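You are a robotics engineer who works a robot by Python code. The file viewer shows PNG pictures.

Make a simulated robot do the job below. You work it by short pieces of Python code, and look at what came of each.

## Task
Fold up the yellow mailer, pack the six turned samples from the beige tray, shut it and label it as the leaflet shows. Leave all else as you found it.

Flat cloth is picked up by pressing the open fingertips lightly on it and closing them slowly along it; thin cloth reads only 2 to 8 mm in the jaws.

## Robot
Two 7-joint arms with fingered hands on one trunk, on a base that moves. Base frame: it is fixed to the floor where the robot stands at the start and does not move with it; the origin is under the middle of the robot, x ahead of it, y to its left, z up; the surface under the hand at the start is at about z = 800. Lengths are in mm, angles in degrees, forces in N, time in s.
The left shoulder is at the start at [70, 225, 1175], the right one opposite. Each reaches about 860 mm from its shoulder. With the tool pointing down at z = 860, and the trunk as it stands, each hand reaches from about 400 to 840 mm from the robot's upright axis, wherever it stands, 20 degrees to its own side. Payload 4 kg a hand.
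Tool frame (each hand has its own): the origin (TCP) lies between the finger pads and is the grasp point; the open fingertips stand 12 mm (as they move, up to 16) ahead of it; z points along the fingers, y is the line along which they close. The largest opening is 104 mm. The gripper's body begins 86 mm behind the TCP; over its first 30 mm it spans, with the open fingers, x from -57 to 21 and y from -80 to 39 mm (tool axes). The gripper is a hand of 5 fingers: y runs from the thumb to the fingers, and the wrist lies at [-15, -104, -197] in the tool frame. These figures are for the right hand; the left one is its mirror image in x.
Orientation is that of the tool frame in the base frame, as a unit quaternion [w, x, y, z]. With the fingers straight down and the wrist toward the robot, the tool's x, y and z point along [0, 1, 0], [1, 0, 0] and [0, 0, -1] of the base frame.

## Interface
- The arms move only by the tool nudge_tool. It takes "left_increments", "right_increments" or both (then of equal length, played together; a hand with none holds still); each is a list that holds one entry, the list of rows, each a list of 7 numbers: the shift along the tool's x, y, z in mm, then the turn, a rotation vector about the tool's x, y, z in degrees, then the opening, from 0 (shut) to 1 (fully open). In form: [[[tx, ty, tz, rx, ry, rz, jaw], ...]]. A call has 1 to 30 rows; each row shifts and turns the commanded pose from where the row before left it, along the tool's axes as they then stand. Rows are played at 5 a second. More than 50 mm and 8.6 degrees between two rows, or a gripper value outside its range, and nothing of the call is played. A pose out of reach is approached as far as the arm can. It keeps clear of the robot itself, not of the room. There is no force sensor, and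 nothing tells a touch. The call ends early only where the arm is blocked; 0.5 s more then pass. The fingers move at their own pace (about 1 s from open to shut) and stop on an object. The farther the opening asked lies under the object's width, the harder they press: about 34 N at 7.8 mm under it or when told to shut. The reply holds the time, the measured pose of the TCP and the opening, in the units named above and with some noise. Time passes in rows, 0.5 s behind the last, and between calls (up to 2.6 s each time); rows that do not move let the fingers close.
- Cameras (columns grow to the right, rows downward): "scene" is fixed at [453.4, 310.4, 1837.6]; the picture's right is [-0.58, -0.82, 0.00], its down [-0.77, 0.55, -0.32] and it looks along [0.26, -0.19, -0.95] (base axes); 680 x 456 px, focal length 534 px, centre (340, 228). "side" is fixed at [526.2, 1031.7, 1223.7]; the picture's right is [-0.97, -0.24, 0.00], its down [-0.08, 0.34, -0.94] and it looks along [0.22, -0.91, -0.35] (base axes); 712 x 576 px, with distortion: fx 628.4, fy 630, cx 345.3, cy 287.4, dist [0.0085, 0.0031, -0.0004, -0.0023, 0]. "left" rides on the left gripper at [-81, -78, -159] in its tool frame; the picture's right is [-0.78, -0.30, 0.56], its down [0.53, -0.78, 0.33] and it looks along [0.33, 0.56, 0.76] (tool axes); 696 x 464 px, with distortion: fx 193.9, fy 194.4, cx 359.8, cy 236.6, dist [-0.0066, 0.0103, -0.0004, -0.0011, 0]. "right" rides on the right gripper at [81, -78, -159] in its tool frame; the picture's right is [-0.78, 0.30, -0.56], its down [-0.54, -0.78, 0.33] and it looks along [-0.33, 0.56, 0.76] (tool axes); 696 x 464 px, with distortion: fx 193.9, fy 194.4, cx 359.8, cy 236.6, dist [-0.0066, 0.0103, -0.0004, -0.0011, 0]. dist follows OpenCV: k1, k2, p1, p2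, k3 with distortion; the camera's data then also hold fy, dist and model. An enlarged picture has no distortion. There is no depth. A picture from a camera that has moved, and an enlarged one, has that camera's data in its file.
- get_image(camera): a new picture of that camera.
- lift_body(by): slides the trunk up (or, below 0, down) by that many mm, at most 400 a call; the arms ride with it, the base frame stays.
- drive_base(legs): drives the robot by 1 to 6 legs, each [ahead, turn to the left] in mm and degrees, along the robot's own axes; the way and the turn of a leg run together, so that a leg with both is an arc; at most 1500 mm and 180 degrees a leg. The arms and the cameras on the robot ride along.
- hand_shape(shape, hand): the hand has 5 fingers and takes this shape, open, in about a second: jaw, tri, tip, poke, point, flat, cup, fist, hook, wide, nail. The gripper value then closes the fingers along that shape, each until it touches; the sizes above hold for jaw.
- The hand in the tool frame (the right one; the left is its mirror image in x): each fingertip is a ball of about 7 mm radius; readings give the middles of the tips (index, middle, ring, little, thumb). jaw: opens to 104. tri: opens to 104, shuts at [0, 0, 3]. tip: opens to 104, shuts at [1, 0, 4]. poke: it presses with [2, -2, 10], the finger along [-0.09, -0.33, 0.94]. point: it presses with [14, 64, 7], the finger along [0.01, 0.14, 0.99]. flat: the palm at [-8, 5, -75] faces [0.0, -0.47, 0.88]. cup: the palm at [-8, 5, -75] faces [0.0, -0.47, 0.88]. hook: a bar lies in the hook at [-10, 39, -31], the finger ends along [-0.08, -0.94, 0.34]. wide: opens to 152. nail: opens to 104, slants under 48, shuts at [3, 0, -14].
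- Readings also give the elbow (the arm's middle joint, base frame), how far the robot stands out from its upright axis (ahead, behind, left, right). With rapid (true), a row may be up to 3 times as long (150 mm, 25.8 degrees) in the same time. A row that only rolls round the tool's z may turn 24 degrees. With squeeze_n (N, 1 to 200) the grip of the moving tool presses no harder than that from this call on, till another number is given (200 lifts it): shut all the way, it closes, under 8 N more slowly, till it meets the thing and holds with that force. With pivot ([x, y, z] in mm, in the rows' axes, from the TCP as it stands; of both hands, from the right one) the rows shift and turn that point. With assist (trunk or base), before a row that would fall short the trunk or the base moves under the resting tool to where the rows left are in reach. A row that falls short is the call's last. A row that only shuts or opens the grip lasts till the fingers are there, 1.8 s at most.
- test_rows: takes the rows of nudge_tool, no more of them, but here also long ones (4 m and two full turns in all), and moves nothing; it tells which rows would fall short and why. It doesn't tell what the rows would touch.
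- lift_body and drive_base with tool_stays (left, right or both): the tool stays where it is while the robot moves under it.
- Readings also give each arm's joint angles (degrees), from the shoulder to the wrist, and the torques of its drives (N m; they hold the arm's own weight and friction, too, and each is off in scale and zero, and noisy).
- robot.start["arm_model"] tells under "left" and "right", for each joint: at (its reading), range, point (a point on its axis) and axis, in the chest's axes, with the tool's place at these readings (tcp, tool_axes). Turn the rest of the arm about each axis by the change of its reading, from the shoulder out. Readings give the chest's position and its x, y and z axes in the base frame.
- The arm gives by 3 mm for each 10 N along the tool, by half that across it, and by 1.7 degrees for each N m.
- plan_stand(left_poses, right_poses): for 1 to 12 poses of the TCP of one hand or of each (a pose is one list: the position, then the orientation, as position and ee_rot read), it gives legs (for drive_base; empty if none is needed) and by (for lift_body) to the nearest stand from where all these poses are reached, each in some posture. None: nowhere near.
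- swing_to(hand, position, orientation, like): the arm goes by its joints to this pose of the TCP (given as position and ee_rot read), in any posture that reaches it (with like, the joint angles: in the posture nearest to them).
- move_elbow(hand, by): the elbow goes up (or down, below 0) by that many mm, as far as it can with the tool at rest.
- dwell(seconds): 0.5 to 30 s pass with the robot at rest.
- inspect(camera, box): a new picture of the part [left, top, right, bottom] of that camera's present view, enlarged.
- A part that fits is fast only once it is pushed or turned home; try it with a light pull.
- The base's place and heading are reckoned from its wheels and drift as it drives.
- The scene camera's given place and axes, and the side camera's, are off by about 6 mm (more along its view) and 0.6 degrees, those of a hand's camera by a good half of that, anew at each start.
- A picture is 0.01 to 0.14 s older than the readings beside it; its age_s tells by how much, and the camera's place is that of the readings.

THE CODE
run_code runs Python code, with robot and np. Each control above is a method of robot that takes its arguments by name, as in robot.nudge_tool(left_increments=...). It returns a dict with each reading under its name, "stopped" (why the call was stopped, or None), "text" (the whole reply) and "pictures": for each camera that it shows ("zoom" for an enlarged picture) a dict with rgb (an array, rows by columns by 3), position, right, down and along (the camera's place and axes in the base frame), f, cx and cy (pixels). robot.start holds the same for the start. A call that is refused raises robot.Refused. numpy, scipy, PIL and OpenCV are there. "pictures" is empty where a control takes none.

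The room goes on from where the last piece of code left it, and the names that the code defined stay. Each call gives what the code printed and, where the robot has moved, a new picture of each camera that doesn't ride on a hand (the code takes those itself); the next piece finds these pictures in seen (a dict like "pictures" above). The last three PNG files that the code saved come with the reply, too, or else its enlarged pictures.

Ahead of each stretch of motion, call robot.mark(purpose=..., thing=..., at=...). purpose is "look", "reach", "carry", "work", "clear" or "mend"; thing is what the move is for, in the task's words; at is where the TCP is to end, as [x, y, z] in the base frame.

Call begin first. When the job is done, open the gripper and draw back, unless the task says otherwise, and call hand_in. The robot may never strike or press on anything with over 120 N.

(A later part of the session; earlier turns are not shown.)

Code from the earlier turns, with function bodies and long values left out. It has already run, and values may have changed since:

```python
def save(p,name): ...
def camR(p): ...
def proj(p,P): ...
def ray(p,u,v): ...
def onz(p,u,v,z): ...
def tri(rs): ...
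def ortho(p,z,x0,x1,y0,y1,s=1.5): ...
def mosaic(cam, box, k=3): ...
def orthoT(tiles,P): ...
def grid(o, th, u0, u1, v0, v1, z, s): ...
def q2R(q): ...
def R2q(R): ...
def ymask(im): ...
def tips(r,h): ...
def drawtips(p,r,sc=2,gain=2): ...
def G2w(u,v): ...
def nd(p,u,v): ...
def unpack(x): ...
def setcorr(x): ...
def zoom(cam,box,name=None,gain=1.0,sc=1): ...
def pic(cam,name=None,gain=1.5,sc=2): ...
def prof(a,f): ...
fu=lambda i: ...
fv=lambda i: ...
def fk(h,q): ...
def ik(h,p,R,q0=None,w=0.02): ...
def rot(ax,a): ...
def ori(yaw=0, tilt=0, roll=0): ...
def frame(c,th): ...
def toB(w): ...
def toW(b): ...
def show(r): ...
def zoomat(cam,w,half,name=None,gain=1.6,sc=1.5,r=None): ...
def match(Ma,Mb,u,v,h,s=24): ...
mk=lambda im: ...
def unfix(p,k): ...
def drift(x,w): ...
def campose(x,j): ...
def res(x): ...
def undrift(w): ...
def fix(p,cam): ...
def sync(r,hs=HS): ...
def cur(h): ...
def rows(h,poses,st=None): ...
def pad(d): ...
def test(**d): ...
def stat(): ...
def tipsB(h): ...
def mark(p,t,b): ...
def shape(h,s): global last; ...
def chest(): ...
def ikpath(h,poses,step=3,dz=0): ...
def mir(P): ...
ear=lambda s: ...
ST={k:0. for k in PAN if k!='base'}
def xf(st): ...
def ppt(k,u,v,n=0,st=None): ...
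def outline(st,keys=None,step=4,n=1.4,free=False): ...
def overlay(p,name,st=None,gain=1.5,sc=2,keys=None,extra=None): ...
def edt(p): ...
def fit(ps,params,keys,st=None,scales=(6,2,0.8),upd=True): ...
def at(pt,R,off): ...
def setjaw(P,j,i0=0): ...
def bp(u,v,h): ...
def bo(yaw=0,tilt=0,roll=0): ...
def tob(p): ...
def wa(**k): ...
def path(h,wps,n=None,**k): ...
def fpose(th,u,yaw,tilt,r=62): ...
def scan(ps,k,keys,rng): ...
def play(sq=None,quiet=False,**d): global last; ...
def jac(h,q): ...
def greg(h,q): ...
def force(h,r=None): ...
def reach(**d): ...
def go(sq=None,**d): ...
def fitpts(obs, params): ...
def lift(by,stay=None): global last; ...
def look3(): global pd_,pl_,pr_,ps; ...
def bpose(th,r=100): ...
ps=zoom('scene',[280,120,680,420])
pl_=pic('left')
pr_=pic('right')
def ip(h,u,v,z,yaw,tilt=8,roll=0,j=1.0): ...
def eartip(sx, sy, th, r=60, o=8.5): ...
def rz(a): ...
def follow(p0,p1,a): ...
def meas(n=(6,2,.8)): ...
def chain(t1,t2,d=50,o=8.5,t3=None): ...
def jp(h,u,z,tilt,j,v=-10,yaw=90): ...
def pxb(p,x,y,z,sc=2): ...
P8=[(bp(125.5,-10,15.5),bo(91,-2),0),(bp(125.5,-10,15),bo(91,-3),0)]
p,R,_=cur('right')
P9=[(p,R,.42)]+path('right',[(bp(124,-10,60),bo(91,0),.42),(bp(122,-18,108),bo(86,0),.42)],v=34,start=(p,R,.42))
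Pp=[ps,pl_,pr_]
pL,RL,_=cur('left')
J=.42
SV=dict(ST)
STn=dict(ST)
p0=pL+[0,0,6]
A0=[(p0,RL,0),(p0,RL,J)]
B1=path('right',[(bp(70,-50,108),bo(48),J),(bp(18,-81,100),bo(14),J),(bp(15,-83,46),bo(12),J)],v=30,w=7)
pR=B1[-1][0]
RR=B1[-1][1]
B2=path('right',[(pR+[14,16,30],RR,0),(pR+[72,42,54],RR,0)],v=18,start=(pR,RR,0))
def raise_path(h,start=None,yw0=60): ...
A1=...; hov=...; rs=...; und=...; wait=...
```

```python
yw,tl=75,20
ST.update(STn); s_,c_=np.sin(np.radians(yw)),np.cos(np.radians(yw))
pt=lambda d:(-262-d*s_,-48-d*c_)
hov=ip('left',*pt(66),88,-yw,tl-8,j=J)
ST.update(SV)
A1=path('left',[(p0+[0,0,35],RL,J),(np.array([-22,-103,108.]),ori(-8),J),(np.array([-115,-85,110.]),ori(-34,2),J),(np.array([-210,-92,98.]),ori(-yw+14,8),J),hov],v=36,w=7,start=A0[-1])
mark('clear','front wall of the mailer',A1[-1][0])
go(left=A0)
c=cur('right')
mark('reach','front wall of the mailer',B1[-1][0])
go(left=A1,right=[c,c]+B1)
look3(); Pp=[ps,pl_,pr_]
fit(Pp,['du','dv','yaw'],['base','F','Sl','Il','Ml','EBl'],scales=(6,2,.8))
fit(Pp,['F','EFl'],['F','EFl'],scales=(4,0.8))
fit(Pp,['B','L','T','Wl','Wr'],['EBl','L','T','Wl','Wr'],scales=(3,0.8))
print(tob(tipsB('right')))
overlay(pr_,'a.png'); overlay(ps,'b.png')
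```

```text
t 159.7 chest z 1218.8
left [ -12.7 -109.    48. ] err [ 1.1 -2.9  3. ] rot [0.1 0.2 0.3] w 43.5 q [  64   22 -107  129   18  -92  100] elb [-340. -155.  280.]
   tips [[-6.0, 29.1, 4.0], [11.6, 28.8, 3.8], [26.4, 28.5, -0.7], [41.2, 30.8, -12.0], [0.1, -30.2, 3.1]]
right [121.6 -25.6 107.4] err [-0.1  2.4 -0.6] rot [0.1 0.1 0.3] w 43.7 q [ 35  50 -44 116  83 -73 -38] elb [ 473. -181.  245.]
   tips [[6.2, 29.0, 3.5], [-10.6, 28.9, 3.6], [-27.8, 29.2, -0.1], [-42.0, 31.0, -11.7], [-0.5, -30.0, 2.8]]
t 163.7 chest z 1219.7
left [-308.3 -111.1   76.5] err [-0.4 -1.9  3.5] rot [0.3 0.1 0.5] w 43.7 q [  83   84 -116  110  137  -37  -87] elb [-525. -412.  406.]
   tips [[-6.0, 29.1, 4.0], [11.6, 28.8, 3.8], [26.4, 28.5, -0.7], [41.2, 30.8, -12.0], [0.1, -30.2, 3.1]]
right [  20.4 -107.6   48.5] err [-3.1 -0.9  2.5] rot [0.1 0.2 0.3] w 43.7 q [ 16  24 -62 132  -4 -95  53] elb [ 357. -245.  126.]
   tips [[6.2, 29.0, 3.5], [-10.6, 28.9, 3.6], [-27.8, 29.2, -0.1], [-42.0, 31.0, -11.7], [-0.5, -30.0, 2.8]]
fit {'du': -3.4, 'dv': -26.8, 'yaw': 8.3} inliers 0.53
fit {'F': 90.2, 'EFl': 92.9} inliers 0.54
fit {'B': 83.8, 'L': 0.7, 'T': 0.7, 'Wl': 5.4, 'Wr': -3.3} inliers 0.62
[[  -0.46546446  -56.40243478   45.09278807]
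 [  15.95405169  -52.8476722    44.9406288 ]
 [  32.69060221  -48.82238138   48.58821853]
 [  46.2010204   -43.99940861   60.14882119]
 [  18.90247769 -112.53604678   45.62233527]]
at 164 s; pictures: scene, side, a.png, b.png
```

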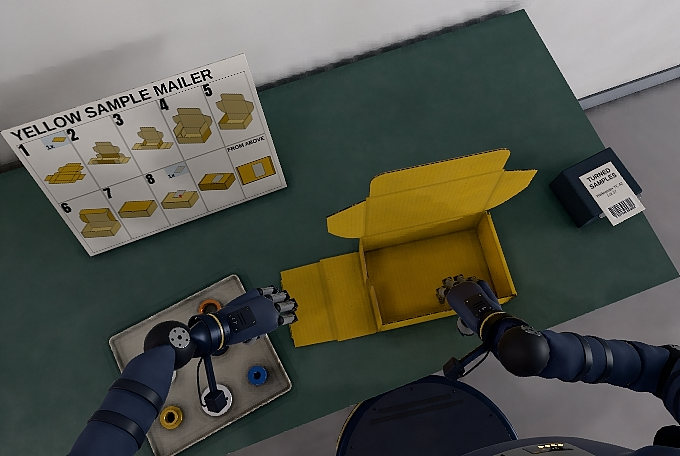

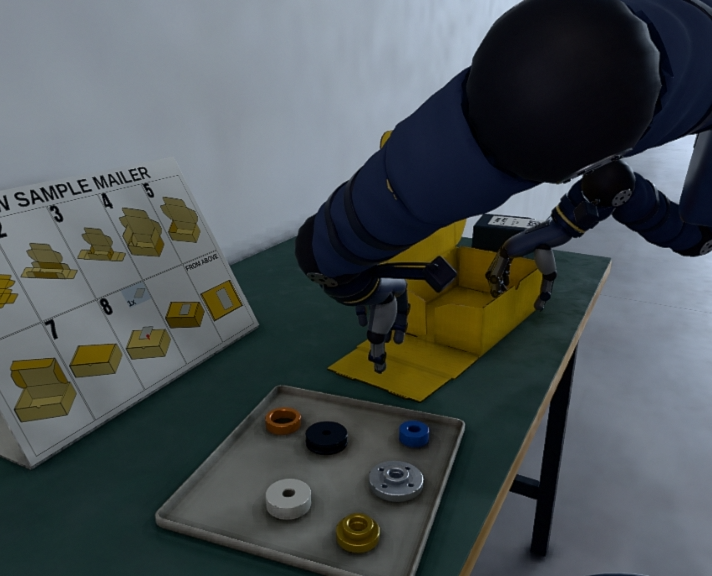

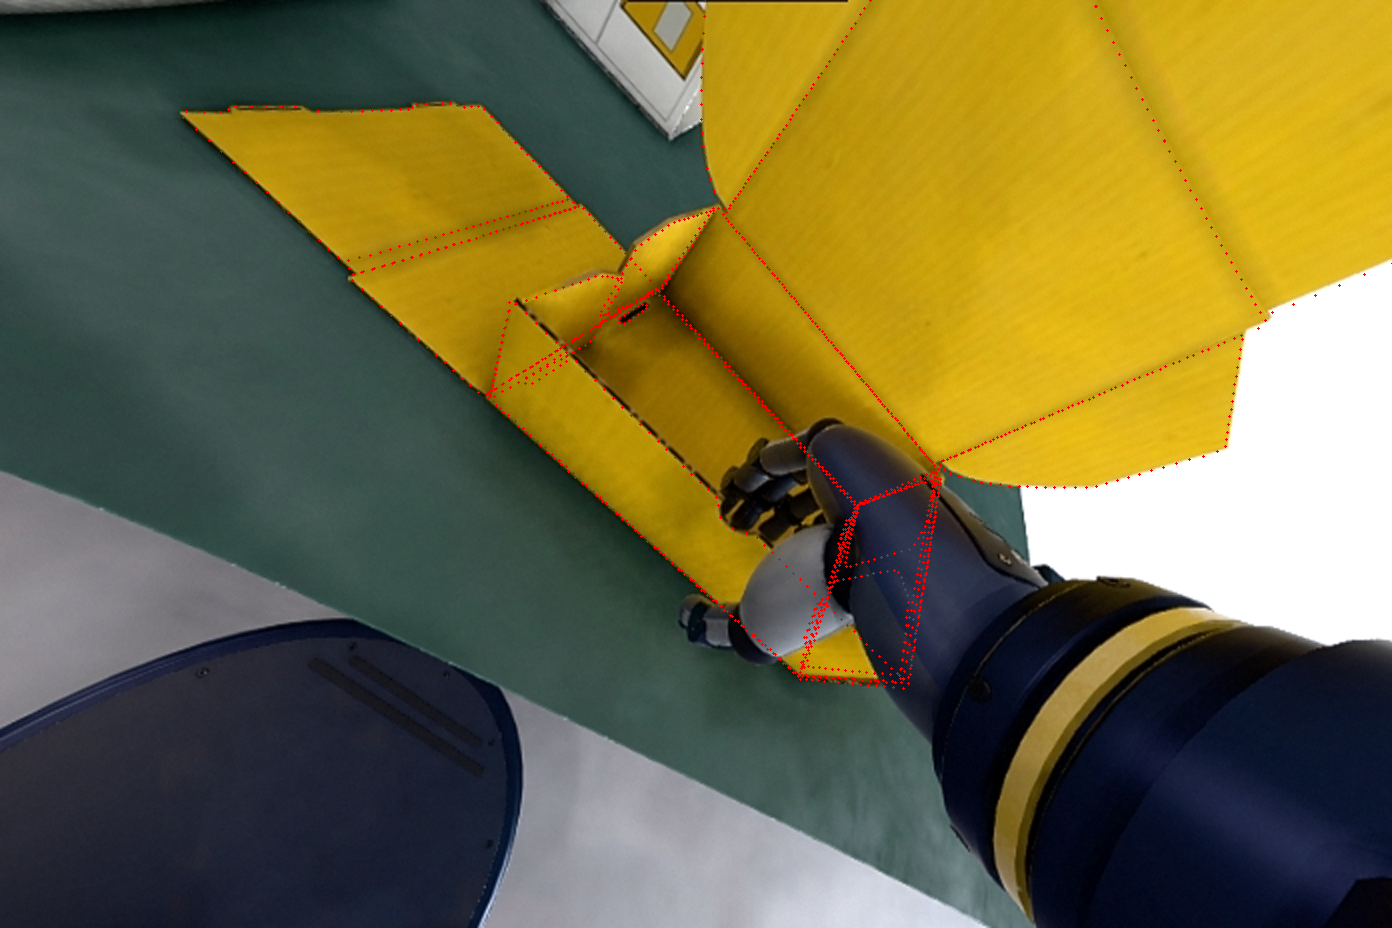

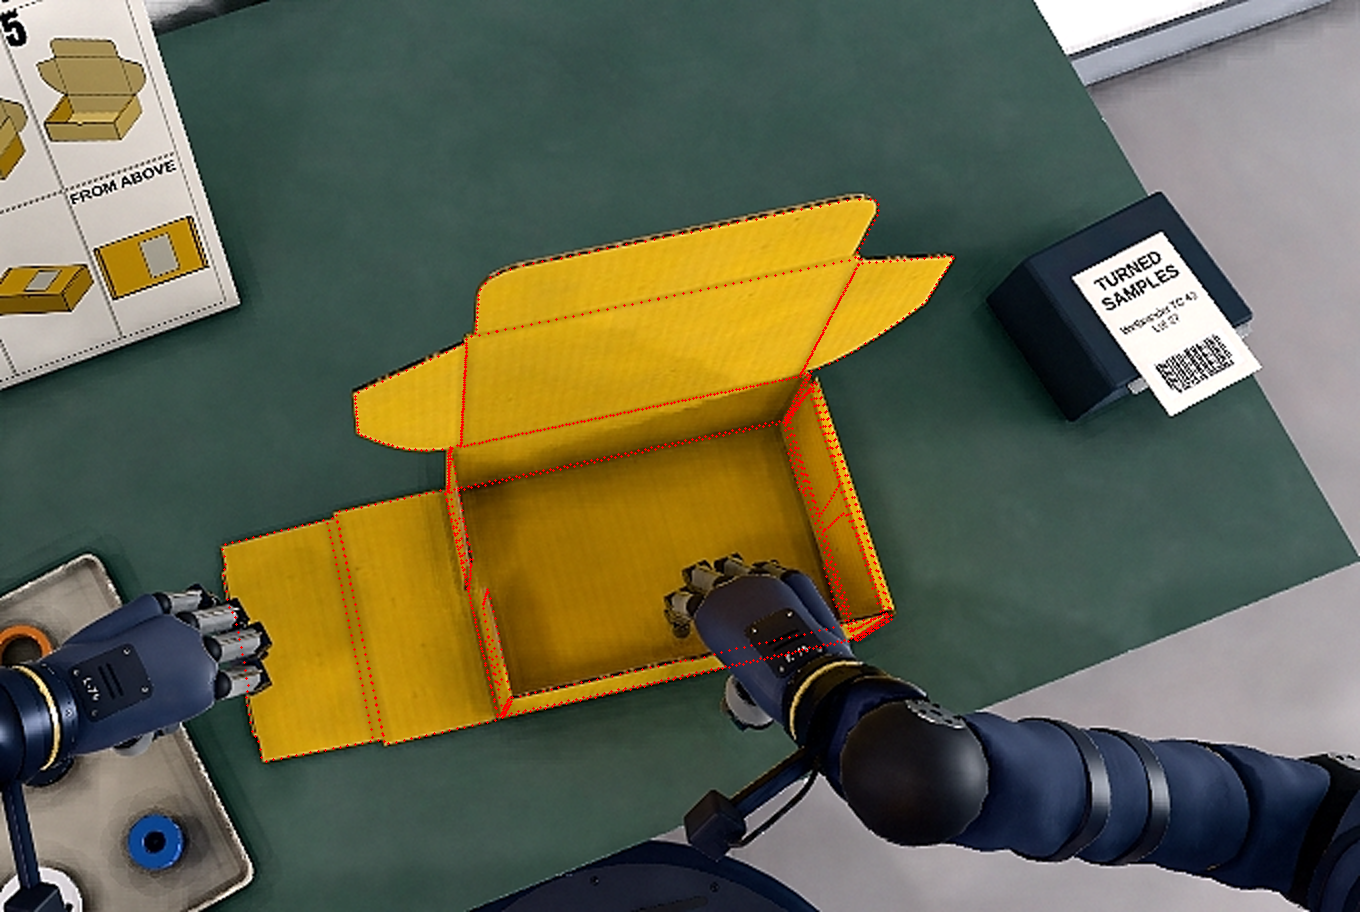

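```python
SV=dict(ST); ST.update(STn)
und=path('left',[ip('left',*pt(56),30,-yw,tl),ip('left',*pt(32),18,-yw,tl),ip('left',*pt(0),19,-yw,tl)],v=26,start=(hov[0],hov[1],1.0))
rs=raise_path('left',und[-1],yw); ST.update(SV)
ok=reach(left=und+rs); print(ok); ikpath('left',und+rs,3)
if ok:
    pR,RR,_=cur('right')
    go(right=[(pR,RR,0)],sq=200)
    shape('left','point')
    B2=path('right',[(pR+[16,16,28],RR,0),(pR+[72,42,54],RR,0)],v=18)
    mark('carry','mailer',B2[-1][0])
    go(right=B2)
    ST['du']+=72; ST['dv']+=37; ST.update(dh=28,pitch=-18)
    look3(); Pp=[ps,pl_,pr_]
    fit(Pp,['du','dv','yaw','dh','pitch','roll'],['base','Sl','Il','Sr','Ml','Mr','EBl'],scales=(10,6,2,.8))
    overlay(pl_,'a.png'); overlay(ps,'b.png')
    print(ppt('Il',-290,-76,0),ppt('Il',-290,76,0),tipsB('left')[0])
```

```text
True
0 [  81   81 -117  106  144  -36  -96] 0.0 elb [-524. -399.  401.]
3 [  60   73 -105   97  163  -34 -117] 0.0 elb [-514. -363.  357.]
6 [  61   70 -104  100  161  -30 -113] 0.0 elb [-509. -347.  351.]
9 [  67   70 -102  106  148  -31  -95] 0.0 elb [-512. -344.  367.]
12 [  75   64 -100  110  129  -33  -70] 0.0 elb [-500. -303.  374.]
15 [  78   52 -100  109  115  -35  -52] 0.0 elb [-469. -241.  373.]
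16 [  79   50 -100  108  114  -35  -50] 0.0 elb [-462. -230.  373.]
t 166.2 chest z 1219.7
left [-308.3 -111.1   76.5] err [-0.4 -1.9  3.5] rot [ 0.2 -0.   0.5] w 43.7 q [  83   84 -116  110  138  -37  -87] elb [-525. -412.  406.]
   tips [[-6.0, 29.1, 4.0], [11.6, 28.8, 3.8], [26.4, 28.5, -0.7], [41.2, 30.8, -12.0], [0.1, -30.2, 3.1]]
right [  20.3 -107.5   48.5] err [-3.2 -0.9  2.5] rot [0.2 0.3 0.5] w 0.0 q [ 16  24 -62 132  -4 -95  53] elb [ 355. -248.  125.]
   tips [[5.2, 6.4, 4.2], [-8.6, 2.7, 4.1], [-28.0, -1.9, 0.0], [-42.2, 1.4, -12.4], [3.1, -6.1, 1.8]]
t 169.7 chest z 1219.4
left [-308.3 -111.1   76.5] err [-0.4 -1.9  3.5] rot [ 0.2 -0.   0.5] w 0.0 q [  83   84 -116  110  137  -37  -87] elb [-525. -412.  406.]
   tips [[-13.2, 61.8, 0.4], [9.9, -6.9, -58.1], [25.0, -10.2, -63.1], [37.6, -10.3, -66.5], [-17.2, 31.8, -27.1]]
right [ 95.7 -63.   99.3] err [ 0.1  1.7 -0.7] rot [-0.   0.3  0.5] w 0.0 q [ 19  36 -47 140  14 -94  48] elb [ 419. -227.  165.]
   tips [[5.8, 7.2, 4.0], [-10.6, 3.1, 4.5], [-28.0, -1.9, 0.0], [-42.2, 1.4, -12.4], [2.0, -5.9, 1.5]]
fit {'du': 76.3, 'dv': 1.3, 'yaw': 4.3, 'dh': 30.2, 'pitch': -19.0, 'roll': -0.7} inliers 0.51
[-207.34013558  -93.42611493   53.08781081] [-218.18804031   49.86558892    3.55185849] [-247.62919223  -98.60103417   88.99770716]
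at 170 s; pictures: scene, side, a.png, b.png
```

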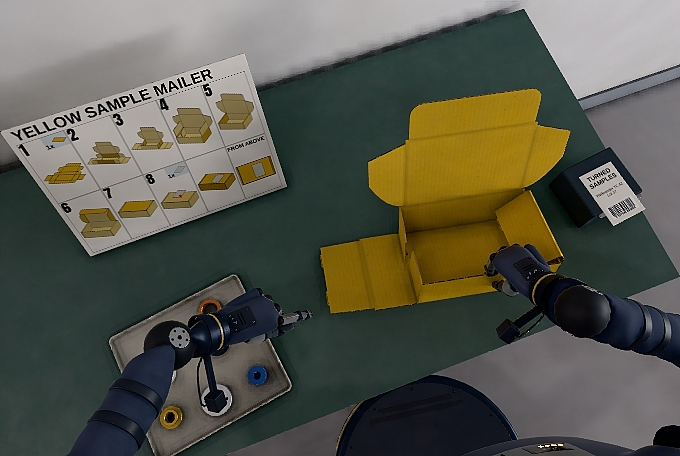

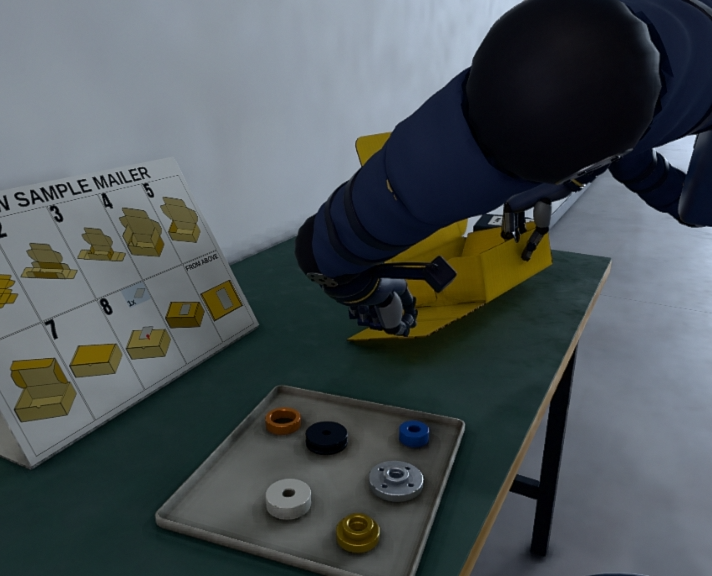

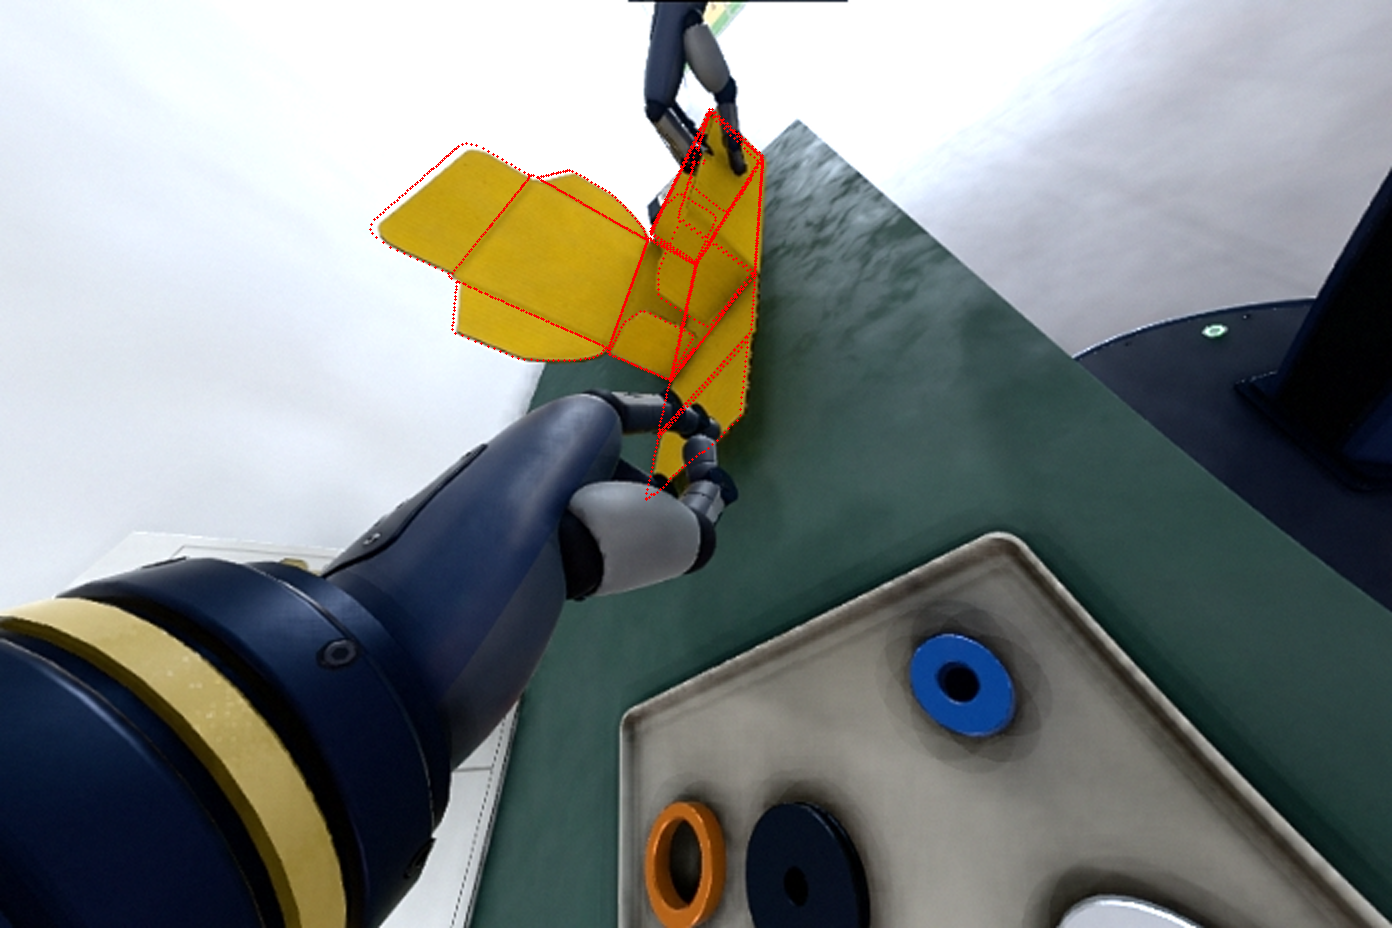

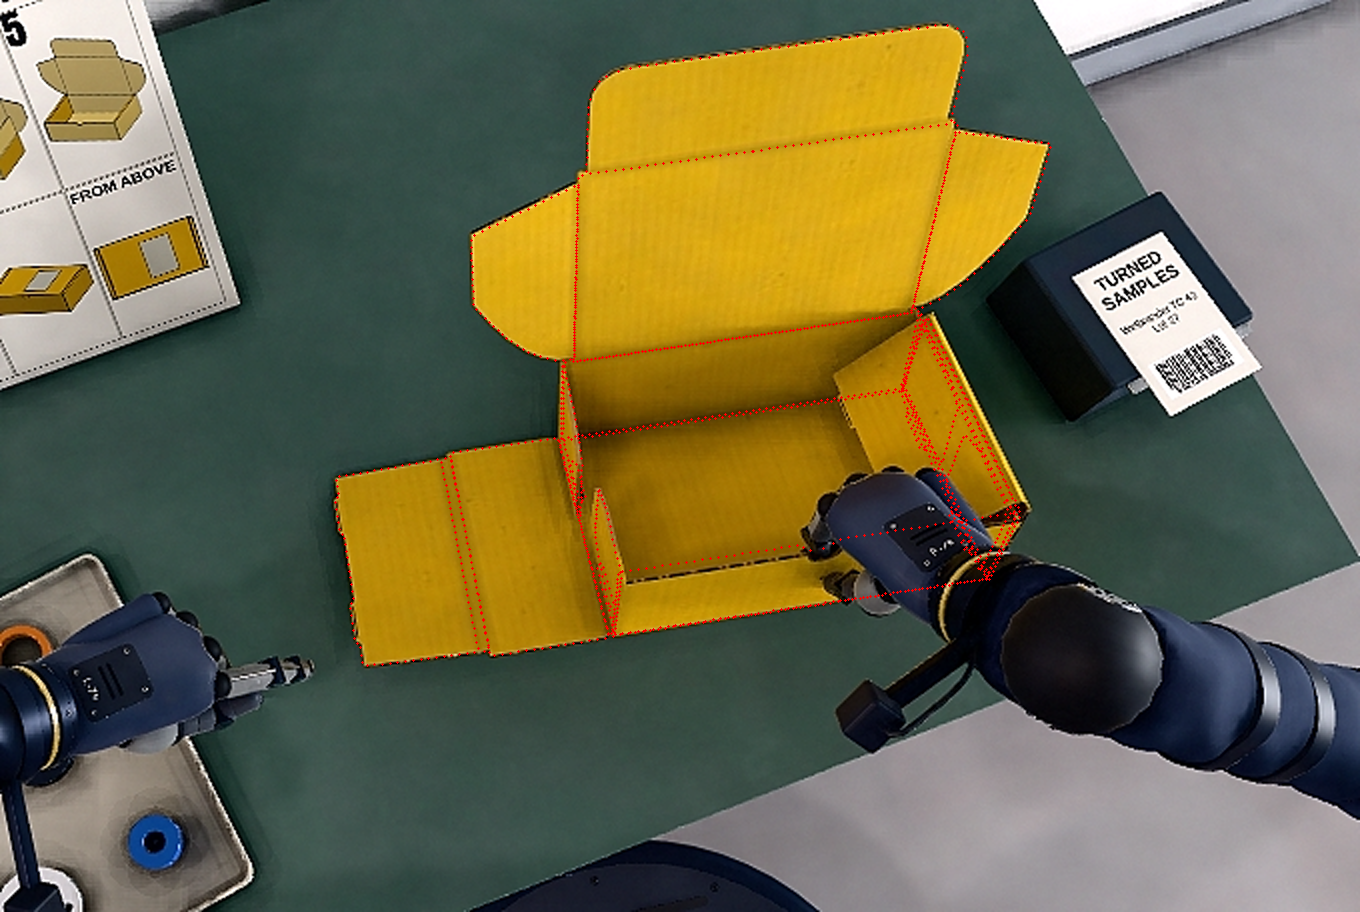

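```python
ST.update(dh=0,pitch=0,roll=0,dv=ST['dv']+5)
pt=lambda d:(-264-d*s_,-53-d*c_)
und=path('left',[ip('left',*pt(52),30,-yw,tl),ip('left',*pt(30),16,-yw,tl),ip('left',*pt(0),17,-yw,tl)],v=26)
und2=path('left',[ip('left',-259,-48,30,-yw,tl)],n=5,start=und[-1])
rs=raise_path('left',und2[-1],yw)
print(reach(left=und+und2+rs))
pR,RR,_=cur('right')
PD=path('right',[(pR+[0,0,-60],RR,0)],n=5)
mark('reach','left side panel of the mailer',und[-1][0])
go(left=und)
mark('carry','mailer',PD[-1][0])
go(right=PD,left=und2)
print(force('right'))
look3(); Pp=[ps,pl_,pr_]
ST.update(Sl=16,Ml=6,Il=6,Sr=86,Mr=90,Ir=60)
fit(Pp,['du','dv','yaw'],['base','F','EFl','EBl','L','Wl','Wr'],scales=(6,2,.8))
fit(Pp,['Sl','Il'],['Sl','Il','Ml'],scales=(6,2,.8))
fit(Pp,['F','EFl'],['F','EFl'],scales=(3,0.8))
fit(Pp,['B','L'],['EBl','L','T','Wl','Wr'],scales=(8,3,0.8))
overlay(pr_,'a.png'); overlay(ps,'b.png')
```

```text
True
t 171.4 chest z 1219.3
left [-243.2  -76.    -4.4] err [ 1.7 -3.1  2.2] rot [-0.2  0.1  0.3] w 0.0 q [  55   68  -96   96  152  -34 -107] elb [-505. -342.  334.]
   tips [[-13.2, 61.8, 0.4], [9.9, -6.9, -58.1], [25.0, -10.2, -63.1], [37.6, -10.3, -66.5], [-17.2, 31.8, -27.1]]
right [ 95.4 -63.   99.5] err [-0.2  1.6 -0.5] rot [-0.   0.3  0.3] w 0.0 q [ 20  37 -48 140  14 -94  49] elb [ 420. -226.  163.]
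   tips [[5.8, 7.2, 4.0], [-10.6, 1.7, 3.7], [-28.0, -1.9, 0.0], [-42.2, 1.4, -12.4], [0.9, -6.4, 1.8]]
t 173.5 chest z 1220.8
left [-237.9  -72.2    8.2] err [ 2.4 -4.7  1.8] rot [-0.2 -0.   0.4] w 96.2 q [  51   68  -90   98  146  -35 -101] elb [-506. -349.  331.]
   tips [[-14.4, 63.1, -0.8], [9.9, -6.9, -58.1], [25.0, -10.2, -63.1], [37.6, -10.3, -66.5], [-17.2, 31.8, -27.1]]
right [ 95.1 -63.   47.3] err [-0.4  1.7  7.3] rot [0.4 0.5 0.3] w 0.0 q [ 13  38 -50 134   7 -84  50] elb [ 434. -254.  163.]
   tips [[6.3, 5.5, 3.3], [-12.0, 1.2, 2.9], [-26.9, -1.9, -1.1], [-42.2, 1.4, -12.4], [0.6, -6.7, 2.1]]
[ -1.8   1.3 -10.4]
fit {'du': 77.6, 'dv': 13.8, 'yaw': 3.4} inliers 0.51
fit {'Sl': 16.0, 'Il': 10.6} inliers 0.65
fit {'F': 90.2, 'EFl': 92.8} inliers 0.58
fit {'B': 83.7, 'L': 0.8} inliers 0.53
at 174 s; pictures: scene, side, a.png, b.png
```

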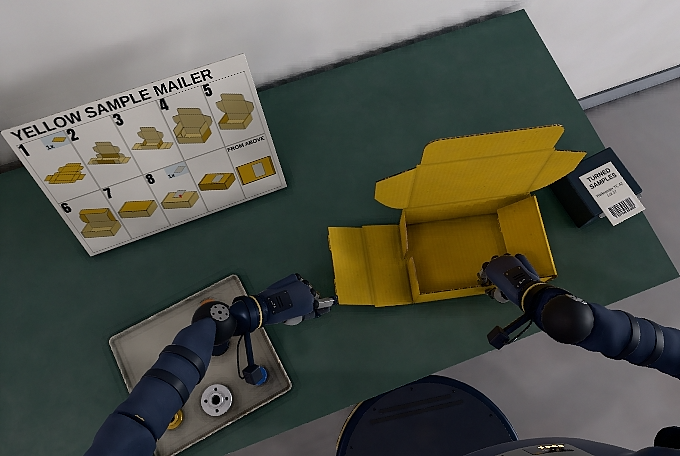

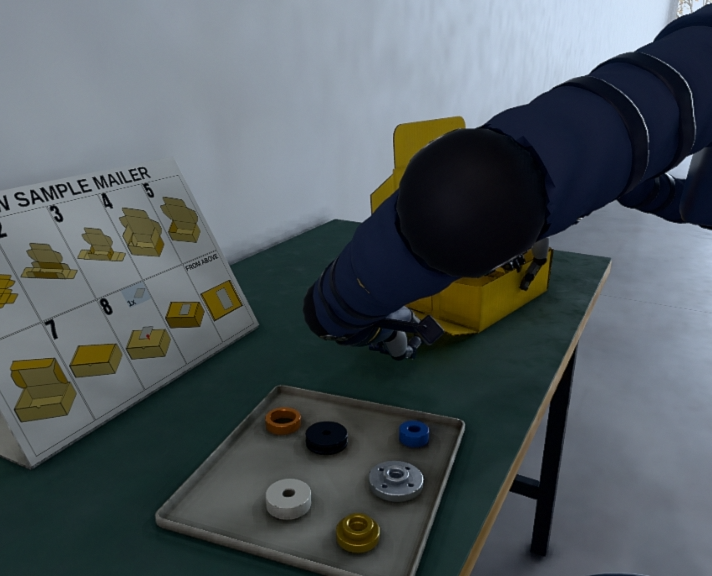

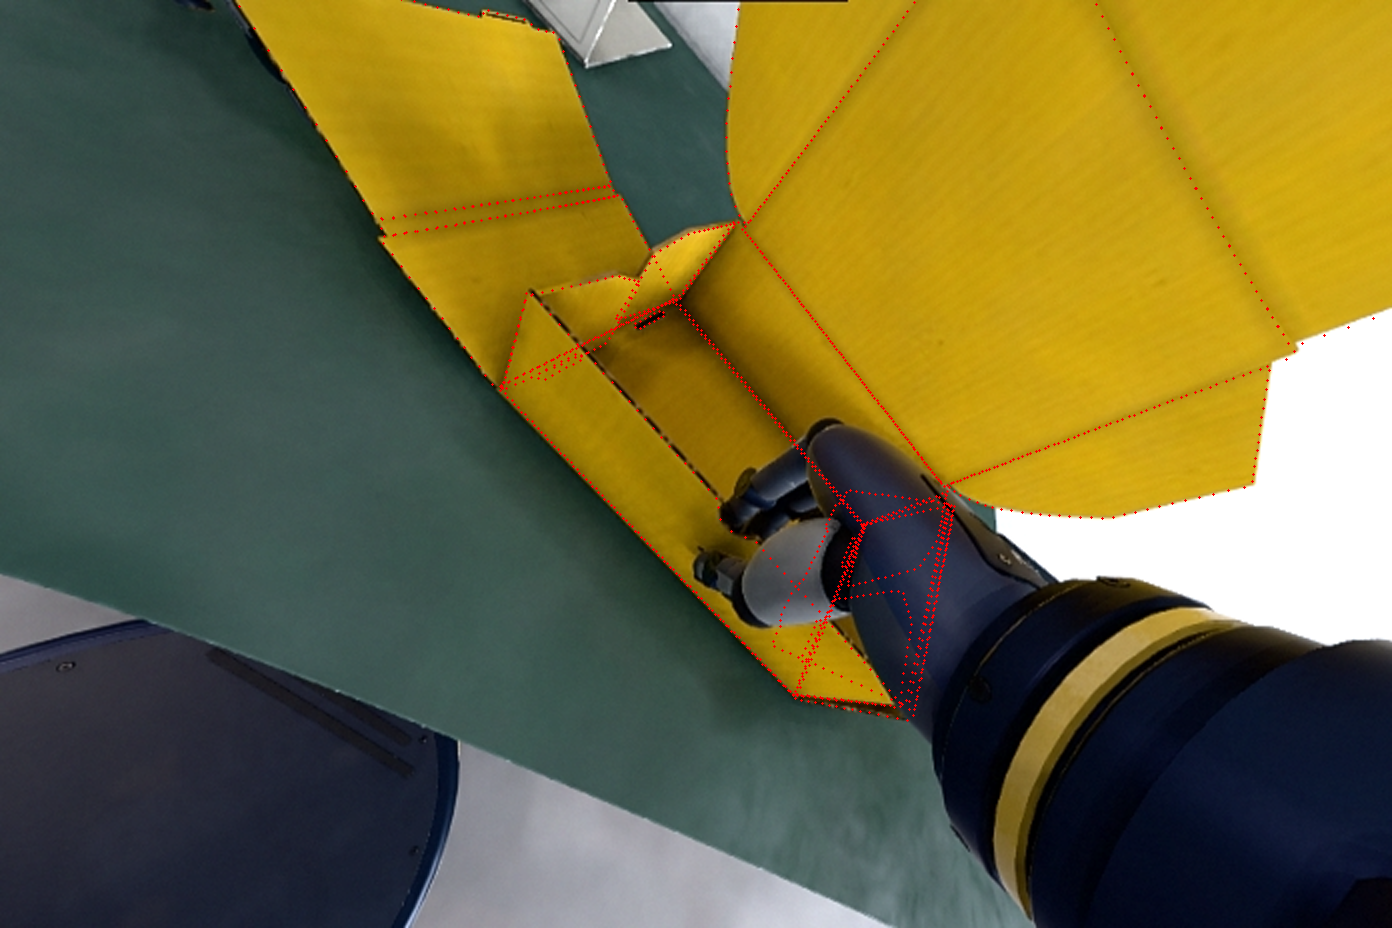

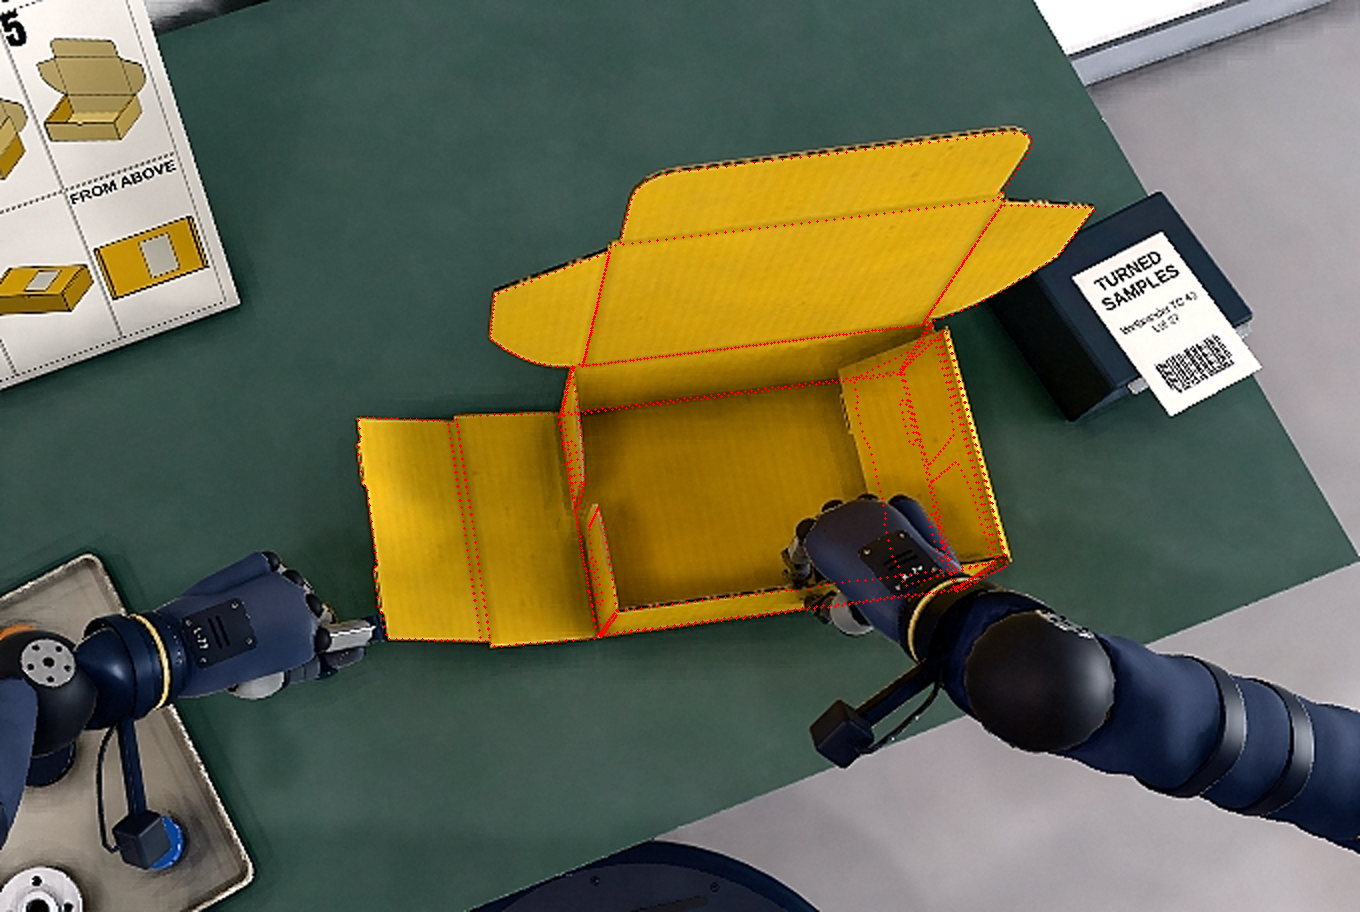

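```python
PRz=raise_path('left',yw0=yw)
mark('work','left side wall of the mailer',PRz[-1][0])
go(left=PRz)
J=.58
P5=setjaw(path('left',[jp('left',102,128,18,J,-7),jp('left',82,110,24,J,-7),jp('left',74,93,24,J,-7),jp('left',71,72,18,J,-7),jp('left',68.5,51,8,J,-7)],v=16,w=5),J)
print(len(P5),reach(left=P5))
look3(); Pp=[ps,pl_,pr_]
ST.update(Sl=88,Ml=28,Il=8)
fit(Pp,['du','dv','yaw'],['base','F','L','Wl','Wr'],scales=(3,.8))
fit(Pp,['Sl','Ml','Il'],['Sl','Il','Ml'],scales=(6,2,.8))
overlay(pr_,'a.png')
```

```text
t 176.3 chest z 1220.3
left [-84.1 -13.3 120.4] err [ 2.5 -3.5  3.7] rot [ 0.2 -0.1  0.2] w 0.1 q [ 75  47 -94 104 116 -42 -55] elb [-450. -219.  357.]
   tips [[-13.2, 61.5, 0.5], [9.9, -6.9, -58.1], [25.0, -10.2, -63.1], [37.6, -10.3, -66.5], [-17.2, 31.8, -27.1]]
right [ 95.  -62.7  47.3] err [-0.5  2.   7.3] rot [0.5 0.3 0.3] w 0.0 q [ 14  38 -50 134   7 -84  50] elb [ 432. -255.  165.]
   tips [[6.3, 5.5, 3.3], [-11.6, 1.7, 3.0], [-27.6, -2.4, 0.1], [-42.2, 1.4, -12.4], [0.6, -6.7, 2.1]]
10 True
fit {'du': 77.2, 'dv': 14.0, 'yaw': 3.1} inliers 0.44
fit {'Sl': 88.7, 'Ml': 40.7, 'Il': -2.9} inliers 0.51
at 176 s; pictures: scene, side, a.png
```

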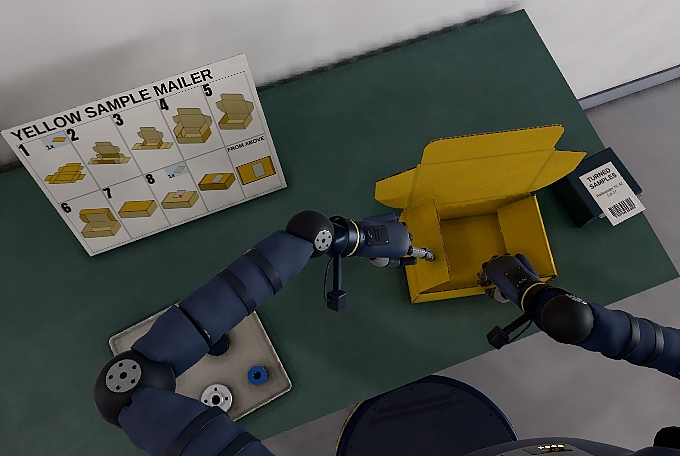

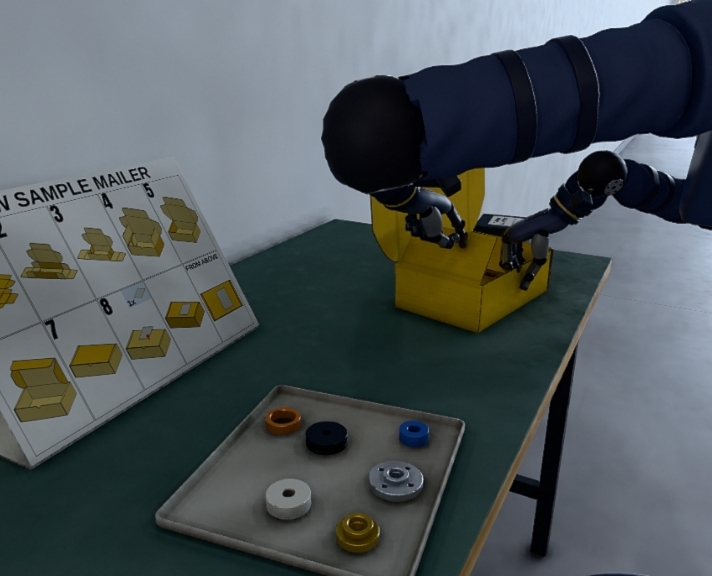

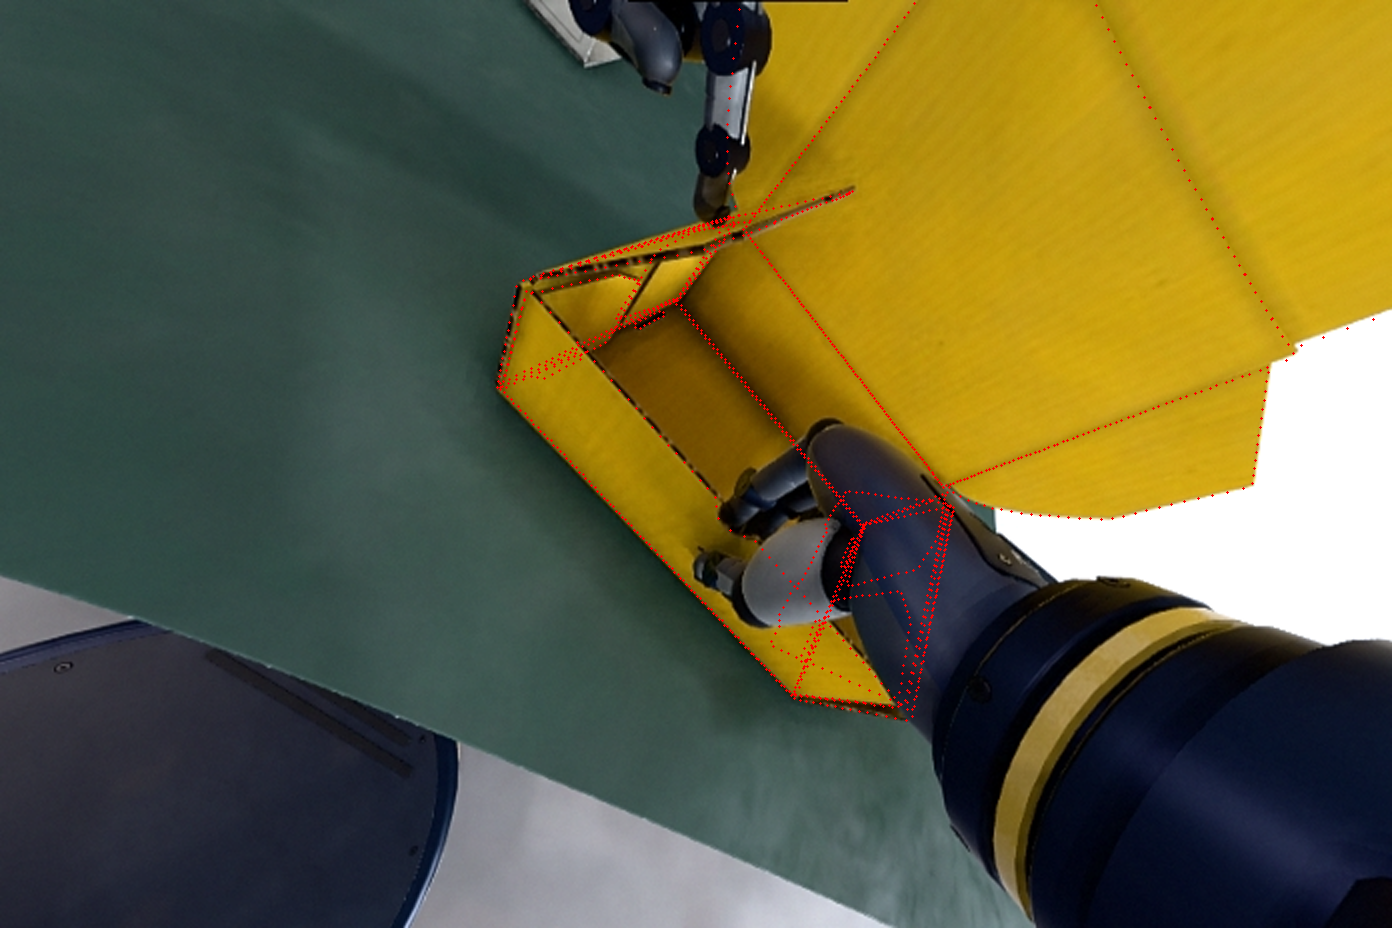

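```python
P5=setjaw(path('left',[jp('left',102,126,18,J,-7),jp('left',82,108,24,J,-7),jp('left',74,91,24,J,-7),jp('left',71,70,18,J,-7),jp('left',69,49,8,J,-7)],v=16,w=5),J)
P6=[(bp(-113,-7,44),bo(-91,6),.58),(bp(-120,-7,39),bo(-91,4),.28),(bp(-125,-7,31),bo(-91,2),.28),(bp(-126.5,-7,21),bo(-91,1),.28),(bp(-127,-7,14),bo(-91,0),.28),(bp(-127,-7,14),bo(-91,0),0)]
print(reach(left=P5+P6))
mark('work','inner panel of the left side wall',P6[-1][0])
shape('left','jaw')
go(left=P5+P6,sq=200)
print(force('left'),force('right')); print(tob(tipsB('left')))
look3(); Pp=[ps,pl_,pr_]
ST.update(Sl=90,Ml=90,Il=90)
fit(Pp,['du','dv','yaw'],['base','F','L','Wl','Wr'],scales=(3,.8))
zoomat('right',toW(bp(-120,20,20)),90,'a.png',1.8,1.8); zoomat('scene',toW(bp(-118,0,5)),100,'b.png',2,2)
```

```text
True
t 181.9 chest z 1219.0
left [-49.7  -2.6  15.2] err [-0.5 -2.6  1.2] rot [0.2 0.1 0.1] w 26.0 q [  76   30 -108   92  106  -36  -49] elb [-382. -155.  345.]
   tips [[-6.4, 20.2, 3.0], [10.9, 20.1, 2.8], [27.4, 24.3, -0.1], [43.2, 21.6, -12.2], [-0.8, -8.3, -0.2]]
right [ 94.9 -62.7  47.3] err [-0.6  1.9  7.3] rot [0.4 0.5 0.3] w 0.0 q [ 14  38 -50 134   8 -84  50] elb [ 431. -249.  164.]
   tips [[6.3, 5.5, 3.3], [-11.6, 1.7, 3.0], [-27.4, -0.8, -0.5], [-42.2, 1.4, -12.4], [0.6, -6.7, 2.1]]
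[1.1 0.6 3.8] [ -2.3   1.4 -10.7]
[[-107.52292887  -16.29611918   12.1545551 ]
 [-107.36001621    1.00249931   12.42149625]
 [-102.90713598   17.42546282   15.3809096 ]
 [-105.35518068   33.21758055   27.54463003]
 [-135.93149332  -10.27654471   15.4054302 ]]
fit {'du': 76.9, 'dv': 14.2, 'yaw': 3.2} inliers 0.37
at 182 s; pictures: scene, side, a.png, b.png
```

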